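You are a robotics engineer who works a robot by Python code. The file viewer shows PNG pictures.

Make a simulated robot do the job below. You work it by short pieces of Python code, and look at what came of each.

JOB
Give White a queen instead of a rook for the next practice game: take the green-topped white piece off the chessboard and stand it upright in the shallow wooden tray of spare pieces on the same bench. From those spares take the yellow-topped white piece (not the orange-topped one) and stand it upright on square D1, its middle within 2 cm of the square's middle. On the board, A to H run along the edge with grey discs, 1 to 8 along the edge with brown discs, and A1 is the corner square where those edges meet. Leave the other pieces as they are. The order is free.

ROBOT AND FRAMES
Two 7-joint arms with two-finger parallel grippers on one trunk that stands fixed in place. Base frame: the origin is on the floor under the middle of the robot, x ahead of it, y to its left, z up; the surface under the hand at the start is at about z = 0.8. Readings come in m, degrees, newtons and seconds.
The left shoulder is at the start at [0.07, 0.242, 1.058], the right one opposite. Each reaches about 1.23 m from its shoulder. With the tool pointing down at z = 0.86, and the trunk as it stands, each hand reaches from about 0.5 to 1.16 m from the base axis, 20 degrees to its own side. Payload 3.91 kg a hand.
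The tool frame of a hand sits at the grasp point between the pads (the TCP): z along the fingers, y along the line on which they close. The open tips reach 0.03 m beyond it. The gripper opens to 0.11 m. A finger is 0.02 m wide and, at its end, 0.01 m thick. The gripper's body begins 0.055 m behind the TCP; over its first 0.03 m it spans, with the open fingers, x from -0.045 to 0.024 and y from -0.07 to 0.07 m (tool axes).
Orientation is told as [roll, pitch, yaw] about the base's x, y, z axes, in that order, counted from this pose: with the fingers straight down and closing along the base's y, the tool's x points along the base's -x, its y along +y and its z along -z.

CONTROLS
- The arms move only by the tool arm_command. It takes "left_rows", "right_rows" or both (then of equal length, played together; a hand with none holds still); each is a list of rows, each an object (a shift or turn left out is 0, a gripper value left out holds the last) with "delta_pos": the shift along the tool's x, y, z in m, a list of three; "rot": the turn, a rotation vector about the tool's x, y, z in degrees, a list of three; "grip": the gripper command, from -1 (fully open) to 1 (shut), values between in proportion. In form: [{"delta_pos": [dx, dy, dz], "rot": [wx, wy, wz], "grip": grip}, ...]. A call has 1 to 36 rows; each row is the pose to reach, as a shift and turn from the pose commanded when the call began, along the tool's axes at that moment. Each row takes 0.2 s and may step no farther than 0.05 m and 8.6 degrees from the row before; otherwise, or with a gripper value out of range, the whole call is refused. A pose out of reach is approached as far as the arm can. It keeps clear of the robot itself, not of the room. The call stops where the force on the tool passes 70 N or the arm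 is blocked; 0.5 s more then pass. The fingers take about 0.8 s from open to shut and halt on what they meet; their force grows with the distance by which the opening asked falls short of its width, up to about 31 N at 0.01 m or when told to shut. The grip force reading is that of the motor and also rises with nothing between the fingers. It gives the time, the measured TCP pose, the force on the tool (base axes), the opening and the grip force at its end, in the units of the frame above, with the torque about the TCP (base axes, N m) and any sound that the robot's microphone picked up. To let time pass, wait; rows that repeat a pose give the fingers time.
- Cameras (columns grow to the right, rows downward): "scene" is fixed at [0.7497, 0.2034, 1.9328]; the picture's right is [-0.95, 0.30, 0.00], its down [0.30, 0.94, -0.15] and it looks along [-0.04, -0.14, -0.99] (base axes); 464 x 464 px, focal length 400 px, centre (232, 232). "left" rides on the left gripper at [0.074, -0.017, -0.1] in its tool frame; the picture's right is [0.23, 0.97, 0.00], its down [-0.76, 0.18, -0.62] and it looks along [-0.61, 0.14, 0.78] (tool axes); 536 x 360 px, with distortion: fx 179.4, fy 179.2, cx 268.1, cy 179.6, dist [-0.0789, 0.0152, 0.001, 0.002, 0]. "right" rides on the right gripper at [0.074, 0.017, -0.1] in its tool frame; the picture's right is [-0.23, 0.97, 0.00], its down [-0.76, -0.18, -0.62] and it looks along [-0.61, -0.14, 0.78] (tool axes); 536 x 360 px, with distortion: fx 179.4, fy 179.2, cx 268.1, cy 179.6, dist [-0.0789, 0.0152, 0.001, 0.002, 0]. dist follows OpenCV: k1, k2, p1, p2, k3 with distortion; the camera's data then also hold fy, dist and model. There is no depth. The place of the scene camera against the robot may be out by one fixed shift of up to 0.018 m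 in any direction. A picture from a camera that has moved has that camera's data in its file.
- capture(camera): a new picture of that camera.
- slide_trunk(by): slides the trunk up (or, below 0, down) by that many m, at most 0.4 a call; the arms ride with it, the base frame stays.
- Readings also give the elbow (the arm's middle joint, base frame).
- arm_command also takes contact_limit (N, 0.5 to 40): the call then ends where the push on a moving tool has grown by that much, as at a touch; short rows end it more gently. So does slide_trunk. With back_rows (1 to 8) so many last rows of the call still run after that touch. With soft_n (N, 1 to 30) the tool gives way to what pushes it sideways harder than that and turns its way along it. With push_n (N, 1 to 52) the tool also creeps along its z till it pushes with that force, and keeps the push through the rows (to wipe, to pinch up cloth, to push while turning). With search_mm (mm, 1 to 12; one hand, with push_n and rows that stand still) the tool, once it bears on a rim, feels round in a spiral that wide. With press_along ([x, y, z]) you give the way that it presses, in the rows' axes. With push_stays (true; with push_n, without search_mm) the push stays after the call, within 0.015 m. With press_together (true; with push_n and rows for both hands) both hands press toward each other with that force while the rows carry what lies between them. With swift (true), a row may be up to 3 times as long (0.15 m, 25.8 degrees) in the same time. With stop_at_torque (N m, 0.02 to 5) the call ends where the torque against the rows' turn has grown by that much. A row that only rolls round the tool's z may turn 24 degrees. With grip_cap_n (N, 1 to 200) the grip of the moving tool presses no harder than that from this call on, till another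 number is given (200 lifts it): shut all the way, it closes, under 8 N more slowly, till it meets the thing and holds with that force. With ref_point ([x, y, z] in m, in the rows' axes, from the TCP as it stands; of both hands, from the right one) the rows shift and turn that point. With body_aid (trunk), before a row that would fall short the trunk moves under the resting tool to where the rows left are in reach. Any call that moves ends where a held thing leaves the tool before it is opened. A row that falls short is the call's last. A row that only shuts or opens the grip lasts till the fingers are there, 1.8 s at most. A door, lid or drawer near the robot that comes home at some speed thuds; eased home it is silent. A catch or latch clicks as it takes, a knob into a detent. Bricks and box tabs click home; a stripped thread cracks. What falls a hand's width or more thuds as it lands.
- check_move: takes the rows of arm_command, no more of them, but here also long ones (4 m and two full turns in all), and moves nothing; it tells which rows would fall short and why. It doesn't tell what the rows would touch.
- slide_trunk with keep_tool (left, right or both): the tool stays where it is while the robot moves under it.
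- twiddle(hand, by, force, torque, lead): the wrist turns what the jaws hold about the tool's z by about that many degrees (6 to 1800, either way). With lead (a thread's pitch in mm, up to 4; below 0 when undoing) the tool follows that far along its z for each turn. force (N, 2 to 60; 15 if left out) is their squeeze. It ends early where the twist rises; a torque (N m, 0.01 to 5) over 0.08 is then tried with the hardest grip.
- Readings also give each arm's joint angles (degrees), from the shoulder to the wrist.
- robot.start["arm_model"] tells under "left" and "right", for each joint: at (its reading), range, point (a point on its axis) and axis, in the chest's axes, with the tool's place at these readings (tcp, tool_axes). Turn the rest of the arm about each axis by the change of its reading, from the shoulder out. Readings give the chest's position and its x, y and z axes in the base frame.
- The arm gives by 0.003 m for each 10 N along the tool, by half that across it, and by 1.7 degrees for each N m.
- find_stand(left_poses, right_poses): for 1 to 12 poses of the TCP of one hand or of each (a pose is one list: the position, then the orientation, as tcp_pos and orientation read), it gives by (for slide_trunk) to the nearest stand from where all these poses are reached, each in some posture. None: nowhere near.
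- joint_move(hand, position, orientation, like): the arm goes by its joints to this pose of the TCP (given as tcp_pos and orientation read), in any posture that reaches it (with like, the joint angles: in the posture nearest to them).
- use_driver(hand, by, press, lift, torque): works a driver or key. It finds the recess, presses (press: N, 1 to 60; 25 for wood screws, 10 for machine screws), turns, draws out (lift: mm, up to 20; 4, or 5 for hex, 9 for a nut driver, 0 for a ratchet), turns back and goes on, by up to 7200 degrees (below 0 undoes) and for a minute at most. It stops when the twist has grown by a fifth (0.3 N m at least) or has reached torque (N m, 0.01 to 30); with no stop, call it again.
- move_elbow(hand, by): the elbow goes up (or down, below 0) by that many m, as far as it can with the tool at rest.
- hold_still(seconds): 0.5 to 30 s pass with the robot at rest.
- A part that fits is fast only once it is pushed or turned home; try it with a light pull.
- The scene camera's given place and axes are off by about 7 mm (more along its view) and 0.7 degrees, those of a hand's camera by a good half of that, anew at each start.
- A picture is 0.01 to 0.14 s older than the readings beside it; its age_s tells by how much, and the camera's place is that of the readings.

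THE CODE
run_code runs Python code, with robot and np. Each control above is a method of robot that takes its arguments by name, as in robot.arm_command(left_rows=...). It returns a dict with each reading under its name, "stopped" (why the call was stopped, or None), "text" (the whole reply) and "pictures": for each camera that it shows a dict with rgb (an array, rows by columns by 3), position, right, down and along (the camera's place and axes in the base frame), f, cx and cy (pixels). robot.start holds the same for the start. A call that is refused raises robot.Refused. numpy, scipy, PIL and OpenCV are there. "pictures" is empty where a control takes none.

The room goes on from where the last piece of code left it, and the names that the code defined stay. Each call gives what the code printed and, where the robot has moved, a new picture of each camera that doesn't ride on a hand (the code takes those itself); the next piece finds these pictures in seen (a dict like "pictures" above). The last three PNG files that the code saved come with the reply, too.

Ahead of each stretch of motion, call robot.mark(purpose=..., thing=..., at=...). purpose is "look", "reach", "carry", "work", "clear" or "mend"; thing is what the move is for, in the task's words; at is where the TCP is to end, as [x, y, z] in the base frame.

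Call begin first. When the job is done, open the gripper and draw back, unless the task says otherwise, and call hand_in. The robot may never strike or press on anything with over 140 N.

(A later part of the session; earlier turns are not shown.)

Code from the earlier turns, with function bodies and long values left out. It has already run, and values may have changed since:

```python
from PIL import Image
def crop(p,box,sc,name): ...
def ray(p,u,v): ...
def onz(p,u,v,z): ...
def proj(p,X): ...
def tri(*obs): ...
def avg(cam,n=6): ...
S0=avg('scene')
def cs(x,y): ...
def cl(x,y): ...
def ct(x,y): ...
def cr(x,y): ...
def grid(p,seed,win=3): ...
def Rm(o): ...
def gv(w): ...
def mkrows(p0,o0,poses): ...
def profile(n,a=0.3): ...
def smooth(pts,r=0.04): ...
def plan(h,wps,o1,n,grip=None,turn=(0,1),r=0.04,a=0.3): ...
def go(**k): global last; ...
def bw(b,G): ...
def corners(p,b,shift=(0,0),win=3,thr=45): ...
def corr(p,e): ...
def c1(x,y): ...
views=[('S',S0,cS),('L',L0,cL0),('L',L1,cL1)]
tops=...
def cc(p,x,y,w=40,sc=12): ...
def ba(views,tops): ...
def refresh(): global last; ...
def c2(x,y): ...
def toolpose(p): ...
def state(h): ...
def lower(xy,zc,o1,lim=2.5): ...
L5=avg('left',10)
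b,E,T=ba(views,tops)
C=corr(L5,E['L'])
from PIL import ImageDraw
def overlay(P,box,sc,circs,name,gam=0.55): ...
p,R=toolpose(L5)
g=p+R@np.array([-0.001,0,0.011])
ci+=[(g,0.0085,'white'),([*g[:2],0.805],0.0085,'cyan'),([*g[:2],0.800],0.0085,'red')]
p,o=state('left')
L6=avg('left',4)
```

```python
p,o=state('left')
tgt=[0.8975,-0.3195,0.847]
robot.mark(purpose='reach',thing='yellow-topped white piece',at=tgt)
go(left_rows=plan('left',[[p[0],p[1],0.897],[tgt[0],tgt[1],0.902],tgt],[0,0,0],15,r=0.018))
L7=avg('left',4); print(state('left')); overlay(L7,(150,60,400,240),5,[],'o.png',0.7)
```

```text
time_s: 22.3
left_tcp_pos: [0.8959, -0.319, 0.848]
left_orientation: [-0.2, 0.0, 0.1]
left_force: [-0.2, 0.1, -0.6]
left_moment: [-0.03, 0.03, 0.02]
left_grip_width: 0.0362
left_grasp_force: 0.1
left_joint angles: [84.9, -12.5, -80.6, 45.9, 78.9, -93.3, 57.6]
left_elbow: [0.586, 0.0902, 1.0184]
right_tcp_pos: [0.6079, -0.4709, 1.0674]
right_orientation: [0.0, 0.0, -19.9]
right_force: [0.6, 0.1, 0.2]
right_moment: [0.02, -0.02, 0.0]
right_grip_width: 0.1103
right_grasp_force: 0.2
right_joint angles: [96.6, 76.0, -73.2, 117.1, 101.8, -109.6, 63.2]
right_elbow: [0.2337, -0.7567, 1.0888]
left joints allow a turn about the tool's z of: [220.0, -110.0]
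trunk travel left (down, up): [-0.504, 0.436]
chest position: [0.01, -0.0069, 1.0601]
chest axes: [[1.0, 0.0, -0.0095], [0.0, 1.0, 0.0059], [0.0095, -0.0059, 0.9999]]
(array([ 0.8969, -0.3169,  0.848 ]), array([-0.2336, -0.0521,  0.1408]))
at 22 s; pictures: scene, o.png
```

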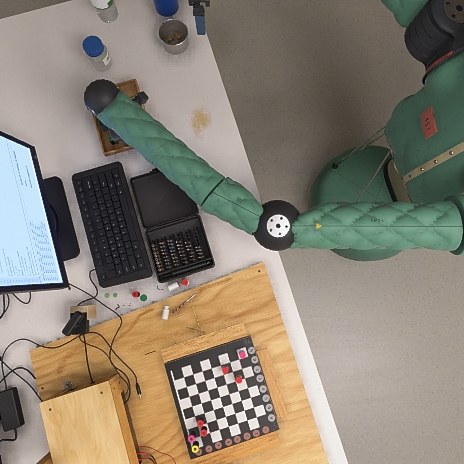

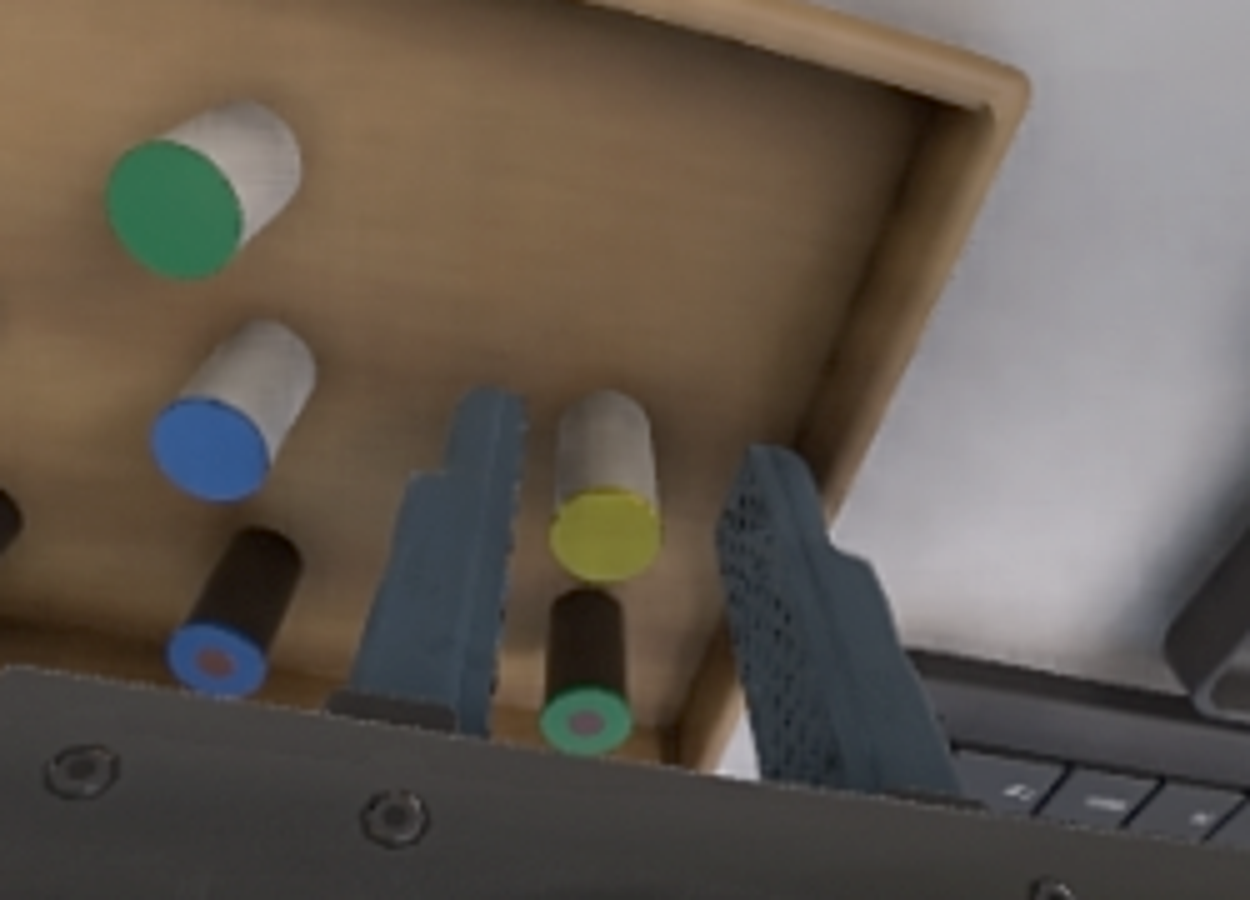

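```python
C=corr(L7,E['L']); p,R=toolpose(L7)
Y=onz(C,150+606/5,60+535/5,T['yellow'][2]); d=R.T@(Y-p); print(Y,d)
dy=float(np.clip(d[1],-0.004,0))
go(left_rows=[{'delta_pos':[0,dy,0.001],'grip':1},{'delta_pos':[0,dy,0.001],'grip':1}],grip_cap_n=12)
L8=avg('left',4); print(state('left')); overlay(L8,(150,60,400,240),5,[],'o.png',0.7)
```

```text
[ 0.8985 -0.3199  0.8351] [-0.0016 -0.003   0.0129]
time_s: 23.1
left_tcp_pos: [0.8964, -0.3219, 0.8474]
left_orientation: [-0.1, -0.1, 0.1]
left_force: [0.3, 1.1, 0.3]
left_moment: [-0.02, 0.02, -0.01]
left_grip_width: 0.0239
left_grasp_force: 0.1
left_joint angles: [84.9, -12.9, -80.6, 45.3, 78.7, -93.2, 57.4]
left_elbow: [0.5856, 0.086, 1.02]
right_tcp_pos: [0.6078, -0.4707, 1.0671]
right_orientation: [0.0, 0.0, -19.9]
right_force: [0.1, 0.7, 0.0]
right_moment: [-0.01, 0.01, 0.03]
right_grip_width: 0.1103
right_grasp_force: 0.1
right_joint angles: [96.6, 76.0, -73.2, 117.1, 101.8, -109.6, 63.2]
right_elbow: [0.2337, -0.7567, 1.0888]
left joints allow a turn about the tool's z of: [220.0, -120.0]
trunk travel left (down, up): [-0.504, 0.436]
chest position: [0.01, -0.0067, 1.0601]
chest axes: [[1.0, 0.0, -0.0096], [0.0, 1.0, 0.0057], [0.0096, -0.0057, 0.9999]]
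(array([ 0.8967, -0.3206,  0.846 ]), array([-0.1886, -0.1494,  0.0505]))
at 23 s; pictures: scene, o.png
```

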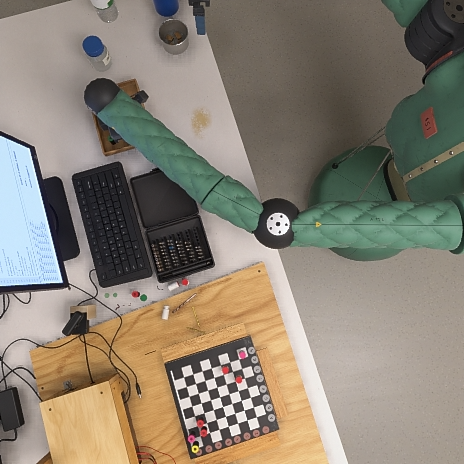

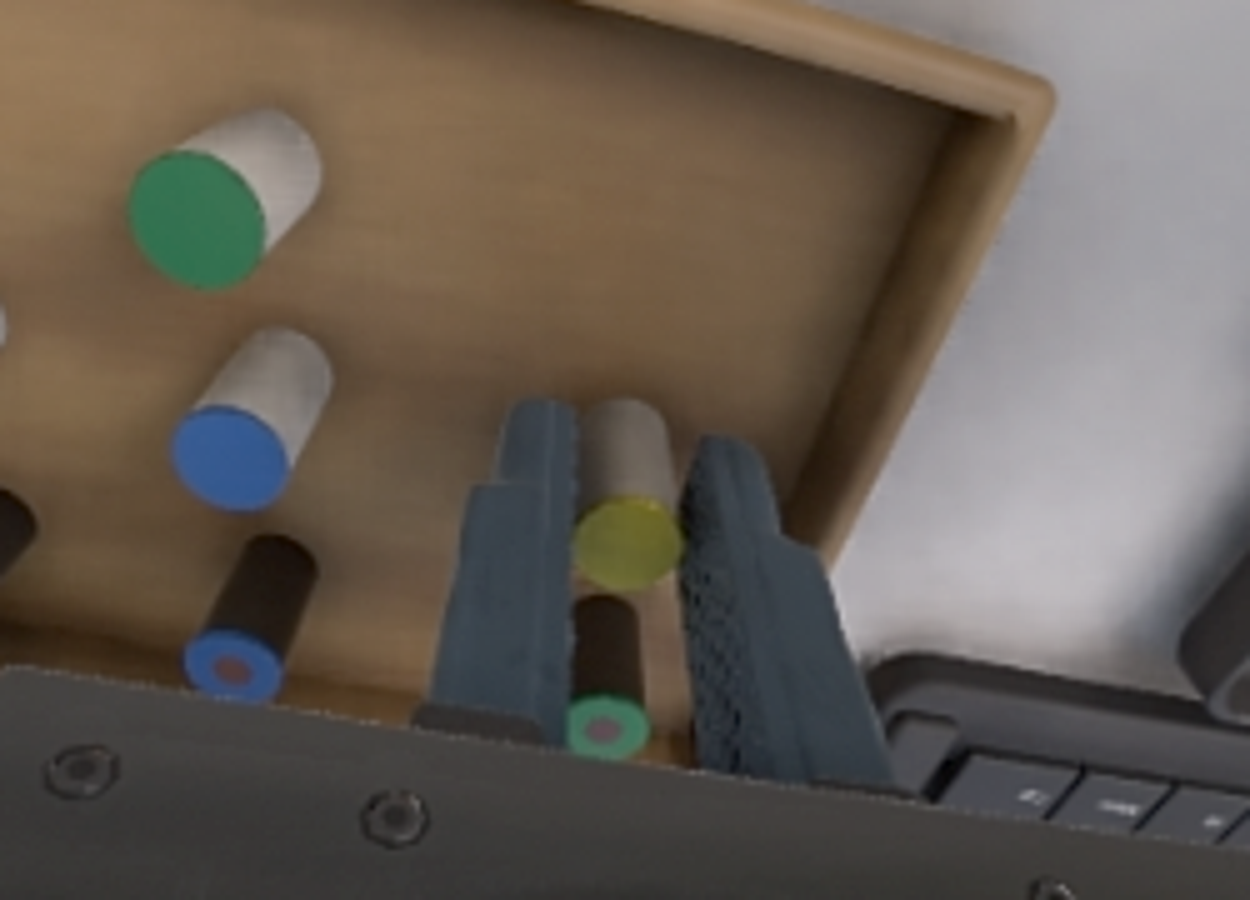

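```python
go(left_rows=[{'grip':1}])
L8=avg('left',4); print(state('left')); overlay(L8,(150,60,400,240),4,[],'o.png',0.7)
```

```text
time_s: 23.8
left_tcp_pos: [0.896, -0.3214, 0.8479]
left_orientation: [0.0, 0.0, 0.0]
left_force: [-0.5, 0.4, 0.2]
left_mean force: [0.13, 0.02, 0.19]
left_moment: [-0.02, -0.01, 0.02]
left_grip_width: 0.0158
left_grasp_force: 11.2
left_joint angles: [84.9, -13.0, -80.6, 45.3, 78.8, -93.4, 57.4]
left_elbow: [0.5864, 0.0843, 1.0192]
right_tcp_pos: [0.6078, -0.4712, 1.0669]
right_orientation: [0.0, 0.0, -19.9]
right_force: [0.0, 0.1, -0.2]
right_mean force: [0.29, -0.01, 0.16]
right_moment: [-0.01, 0.01, 0.03]
right_grip_width: 0.1103
right_grasp_force: 0.1
right_joint angles: [96.6, 76.0, -73.2, 117.1, 101.8, -109.6, 63.2]
right_elbow: [0.2337, -0.7567, 1.0888]
left joints allow a turn about the tool's z of: [220.0, -120.0]
trunk travel left (down, up): [-0.504, 0.436]
chest position: [0.01, -0.0071, 1.0601]
chest axes: [[1.0, 0.0001, -0.0095], [0.0, 1.0, 0.0061], [0.0095, -0.0061, 0.9999]]
(array([ 0.8963, -0.3212,  0.8461]), array([-0.0822, -0.0428,  0.0329]))
at 24 s; pictures: scene, o.png
```

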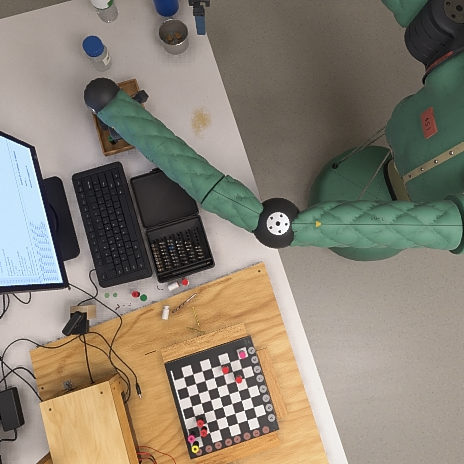

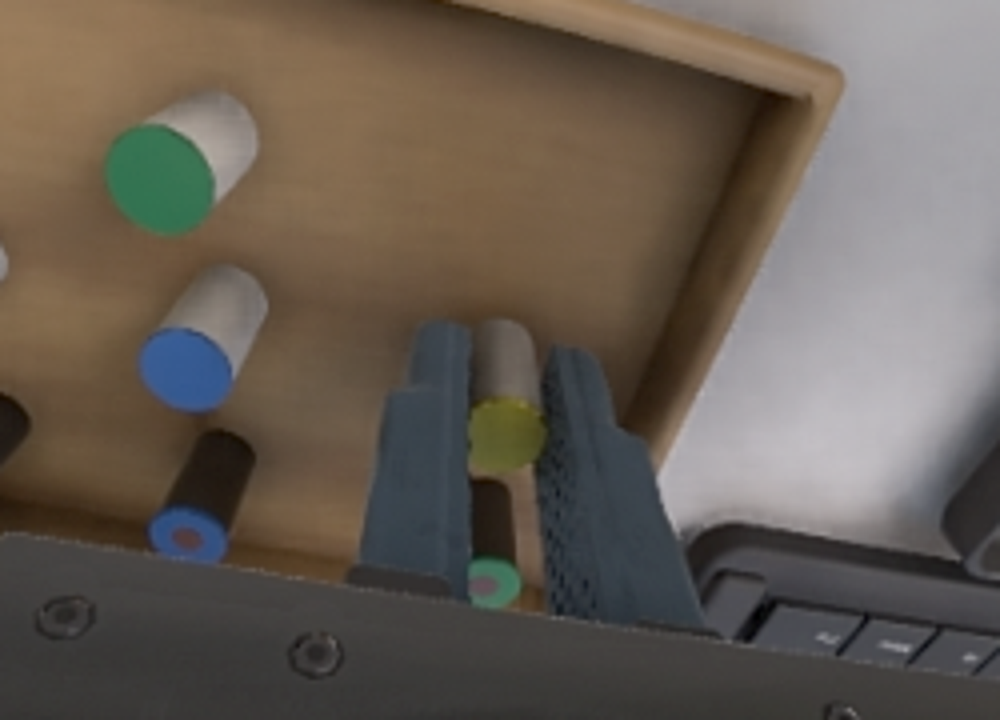

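```python
p,o=state('left')
tgt=[0.7595,0.4625,0.892]
lr=plan('left',[[p[0],p[1],0.97],[tgt[0],tgt[1]-0.005,0.975],tgt],[0,0,-20],27,turn=(0.1,0.9),r=0.06,a=0.22)
ck=robot.check_move(left_rows=lr)['text']; print(ck)
if ck.strip()=='every row is in reach':
    robot.mark(purpose='carry',thing='yellow-topped white piece',at=tgt)
    go(left_rows=lr)
    L9=avg('left'); print(state('left'))
    C=corr(L9,E['L']); D1=bw(b,[3.5,0.5])[0]
    overlay(C,(120,0,440,220),4,[(D1,0.0085,'red')],'o.png',0.8)
```

```text
every row is in reach
time_s: 30.1
left_tcp_pos: [0.7615, 0.4613, 0.8913]
left_orientation: [-0.2, -0.2, -19.8]
left_force: [-0.1, -0.5, -0.6]
left_moment: [-0.02, 0.01, 0.0]
left_grip_width: 0.0158
left_grasp_force: 10.7
left_joint angles: [82.6, 65.4, -77.5, 101.2, 87.9, -95.7, 15.5]
left_elbow: [0.3267, 0.7184, 1.033]
right_tcp_pos: [0.6077, -0.4705, 1.0673]
right_orientation: [0.0, 0.0, -19.9]
right_force: [0.4, 0.3, 0.6]
right_moment: [0.03, -0.04, -0.01]
right_grip_width: 0.1103
right_grasp_force: 0.1
right_joint angles: [96.3, 76.3, -73.1, 116.6, 101.7, -109.4, 62.4]
right_elbow: [0.2304, -0.761, 1.0881]
left joints allow a turn about the tool's z of: [180.0, -150.0]
trunk travel left (down, up): [-0.504, 0.436]
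chest position: [0.0077, 0.0002, 1.0587]
chest axes: [[1.0, 0.0, -0.0076], [0.0, 1.0, 0.0002], [0.0076, -0.0002, 1.0]]
(array([0.7616, 0.4619, 0.8891]), array([ -0.1622,  -0.167 , -19.78  ]))
at 30 s; pictures: scene, o.png
```

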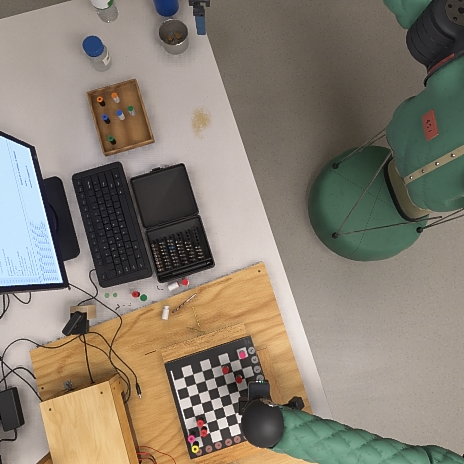

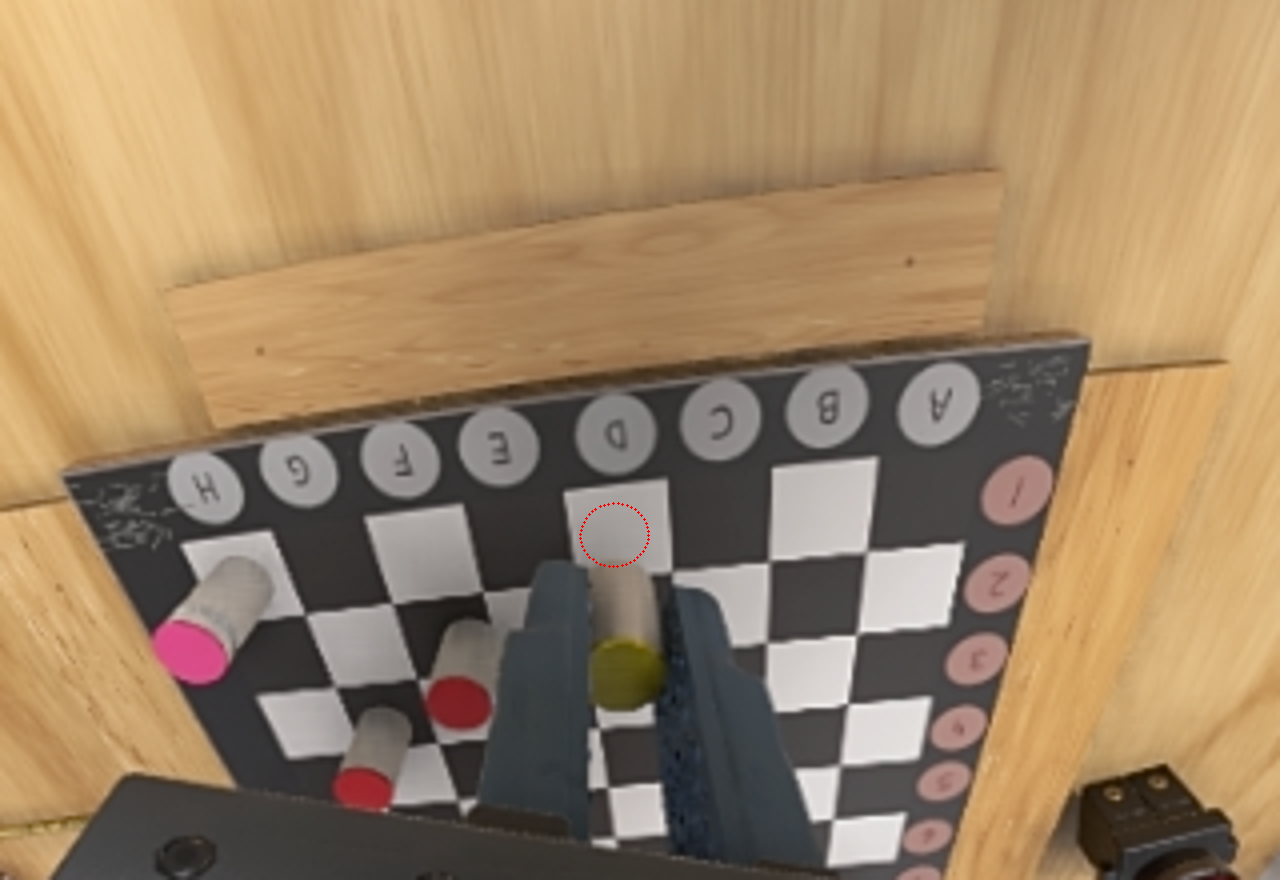

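```python
D=onz(C,120+619/4,532/4,b[2]); print(D)
xy=D[:2]-np.array([0.0013,-0.0005])
robot.mark(purpose='carry',thing='yellow-topped white piece',at=[float(xy[0]),float(xy[1]),0.864])
lower(xy,0.864,[0,0,-20],lim=3)
L10=avg('left',4); print(state('left')); overlay(L10,(120,0,440,220),4,[],'o.png',0.8)
```

```text
[0.76   0.4632 0.8203]
time_s: 33.4
left_tcp_pos: [0.7591, 0.4646, 0.8632]
left_orientation: [-0.1, -0.1, -20.4]
left_force: [-0.2, 0.4, 2.1]
left_moment: [-0.01, -0.05, -0.01]
left_grip_width: 0.0158
left_grasp_force: 11.2
left_joint angles: [80.7, 65.9, -77.9, 101.5, 86.8, -93.8, 14.7]
left_elbow: [0.3233, 0.72, 1.0248]
right_tcp_pos: [0.6078, -0.4704, 1.0673]
right_orientation: [0.0, 0.0, -19.9]
right_force: [-0.4, 0.1, -0.3]
right_moment: [0.0, -0.01, -0.01]
right_grip_width: 0.1103
right_grasp_force: 0.0
right_joint angles: [96.3, 76.2, -73.1, 116.5, 101.8, -109.5, 62.5]
right_elbow: [0.2318, -0.7591, 1.0872]
left joints allow a turn about the tool's z of: [180.0, -150.0]
trunk travel left (down, up): [-0.504, 0.436]
chest position: [0.0065, -0.0004, 1.0573]
chest axes: [[1.0, 0.0, -0.0075], [0.0, 1.0, 0.0002], [0.0075, -0.0002, 1.0]]
stopped in row 14 (left hand): the force on the tool changed by as much as was asked; the commanded pose now lies on the row's line, as far along as the tool got
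(array([0.7588, 0.4671, 0.8635]), array([ -0.045 ,  -0.1529, -20.2316]))
at 33 s; pictures: scene, o.png
```

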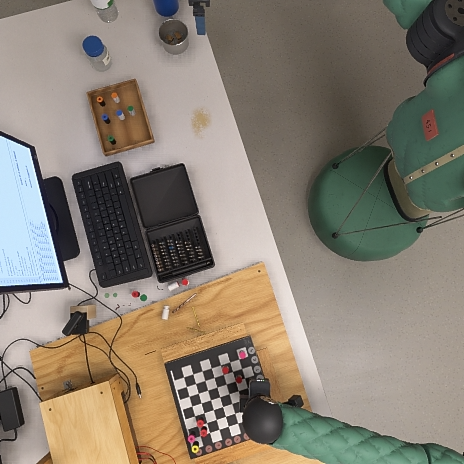

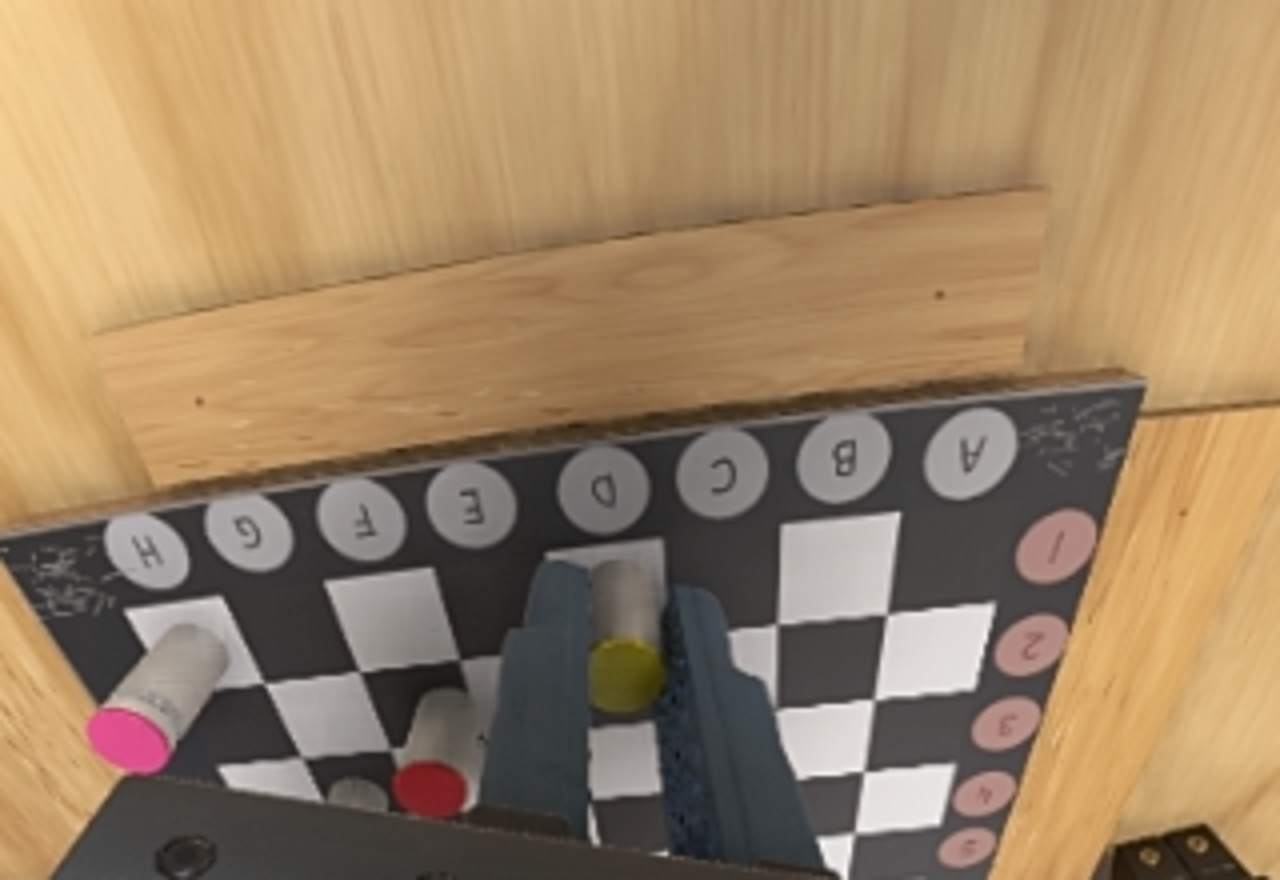

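```python
p,o=state('left'); tgt=[0.68,0.46,1.0]
robot.mark(purpose='clear',thing='yellow-topped white piece',at=tgt)
r=robot.arm_command(left_rows=[{'grip':gv(0.038)}]); print(r['left_grip_width'],r['stopped'])
if r['left_grip_width']>0.033:
    lr=plan('left',[[p[0],p[1],0.95],tgt],[0,0,-20],8,r=0.03)
    for q in lr[4:]: q['grip']=-1
    go(left_rows=lr)
L11=avg('left');S1=avg('scene')
overlay(L11,(170,60,390,215),5,[],'o.png',0.9)
crop(S1,(150,315,300,464),6,'board.png'); crop(S1,(70,65,170,165),7,'tray.png')
```

```text
0.0378 None
time_s: 36.1
left_tcp_pos: [0.6797, 0.4568, 1.0006]
left_orientation: [0.2, 0.2, -20.3]
left_force: [-1.2, -0.2, -0.4]
left_moment: [0.01, -0.01, -0.01]
left_grip_width: 0.11
left_grasp_force: 0.0
left_joint angles: [88.5, 70.7, -72.7, 110.5, 94.9, -104.9, 19.9]
left_elbow: [0.2826, 0.7417, 1.0626]
right_tcp_pos: [0.6079, -0.4702, 1.0673]
right_orientation: [0.0, 0.0, -19.9]
right_force: [0.5, -0.3, 0.7]
right_moment: [-0.04, 0.0, 0.0]
right_grip_width: 0.1103
right_grasp_force: 0.1
right_joint angles: [96.3, 76.2, -73.1, 116.5, 101.7, -109.4, 62.4]
right_elbow: [0.2318, -0.7591, 1.0872]
left joints allow a turn about the tool's z of: [190.0, -150.0]
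trunk travel left (down, up): [-0.504, 0.436]
chest position: [0.0061, -0.0003, 1.0578]
chest axes: [[1.0, -0.0001, -0.0071], [0.0001, 1.0, 0.0001], [0.0071, -0.0001, 1.0]]
at 36 s; pictures: scene, o.png, board.png, tray.png
```

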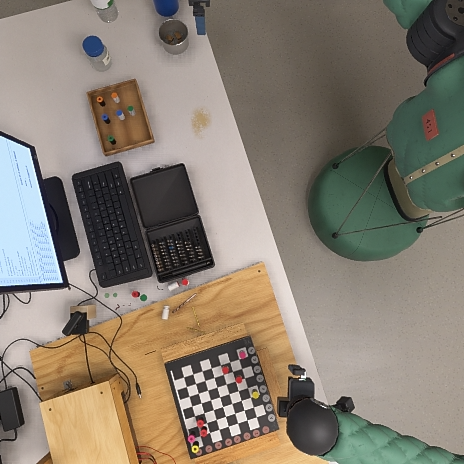

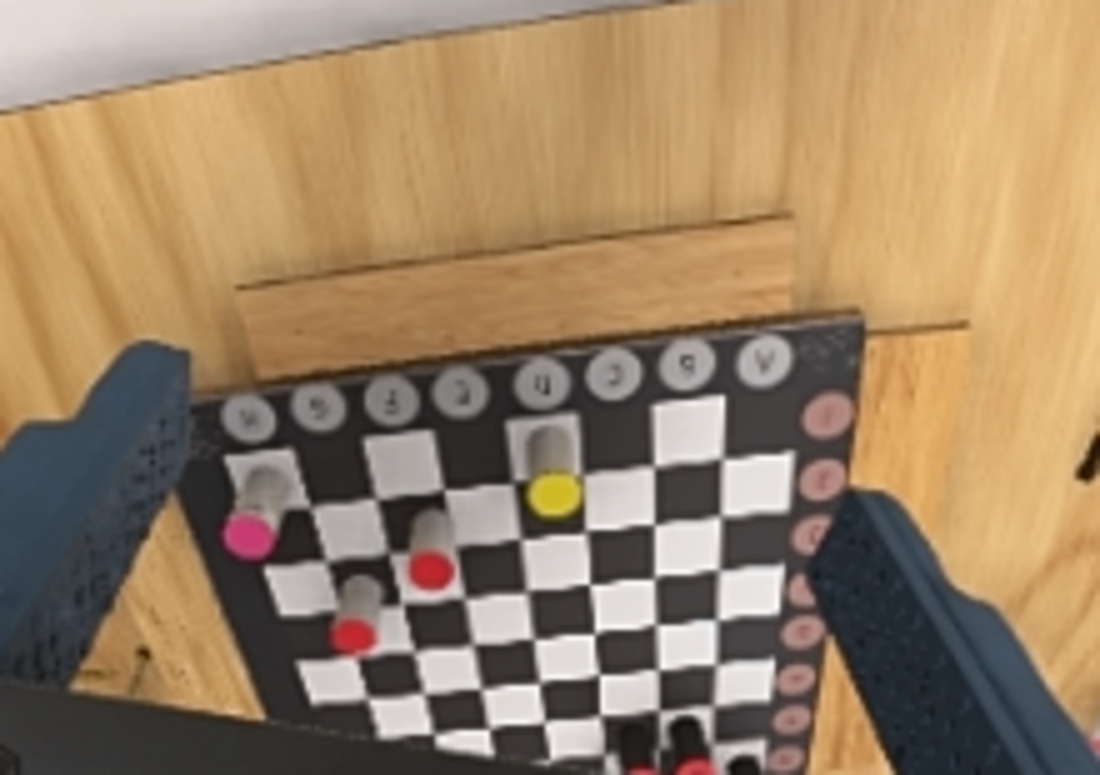

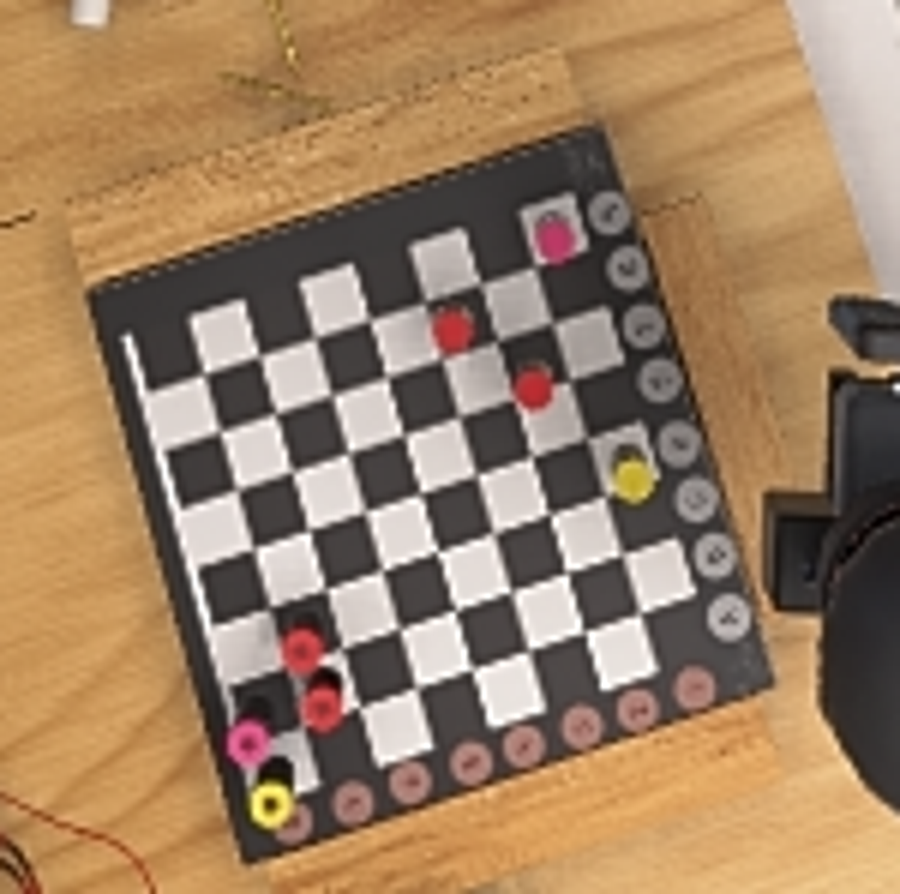

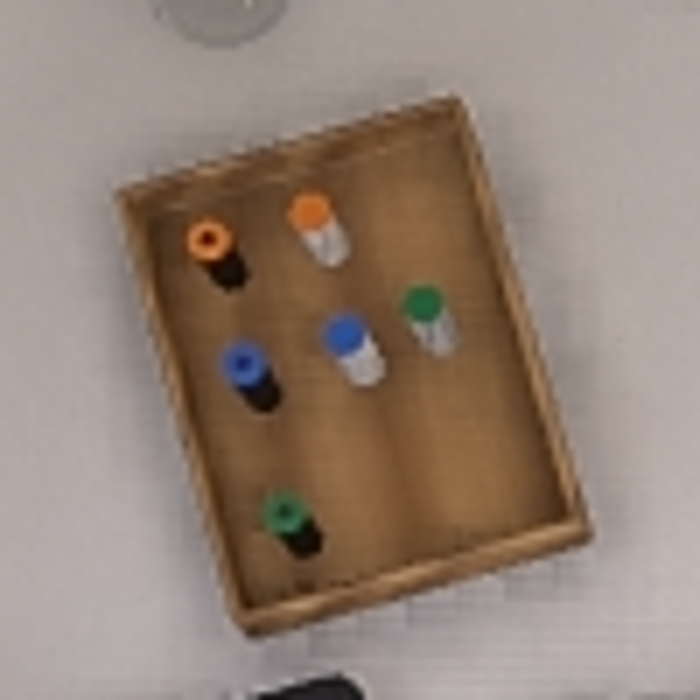

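```python
Y,e=tri((corr(S1,E['S']),150+633/6,315+481/6),(corr(L11,E['L']),170+554/5,60+494/5))
print(Y,e,'offset from D1',np.linalg.norm(Y[:2]-bw(b,[3.5,0.5])[0,:2]))
A=S0['rgb'].astype(float);B=S1['rgb'].astype(float);B*=np.median(A)/np.median(B)
Image.fromarray(np.clip(np.abs(A-B)*3,0,255).astype('uint8')).resize((928,928)).save('diff.png')
```

```text
[0.7601 0.4649 0.8522] [np.float64(0.0008310081171389841), np.float64(0.0008310081171388508)] offset from D1 0.003026495134693372
at 36 s; pictures: diff.png
```

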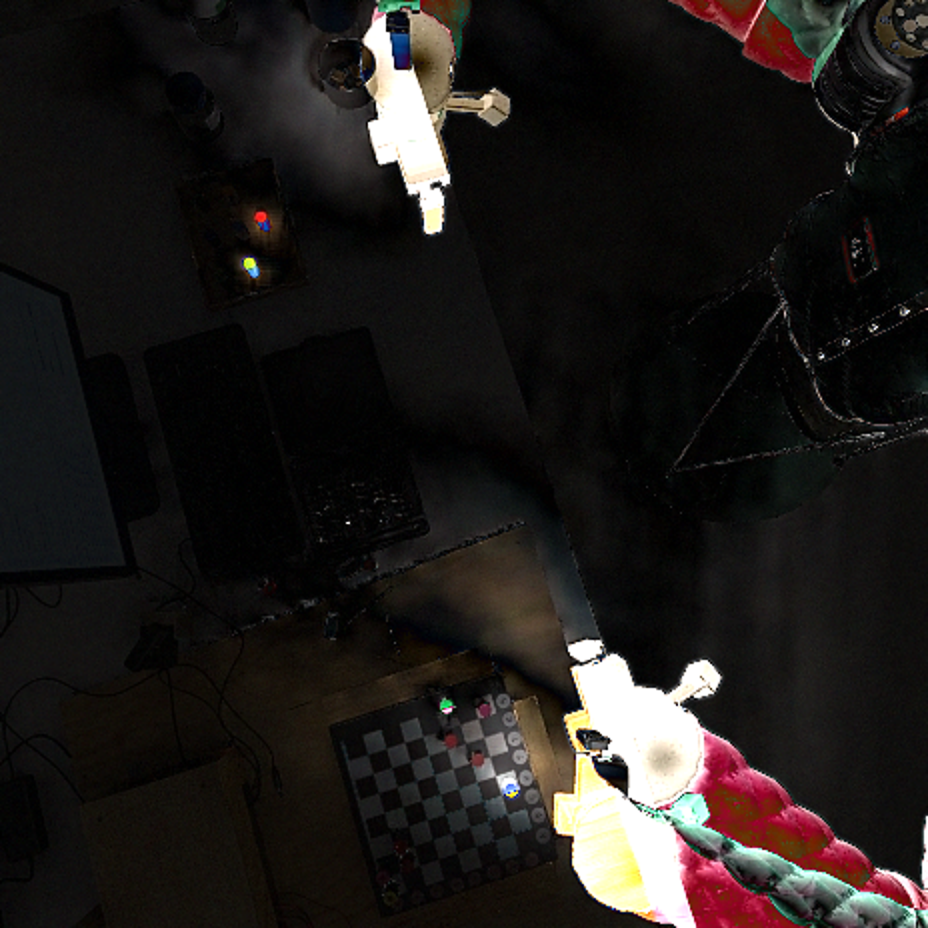

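Request:
hand_in()

```text
Handed in.
```

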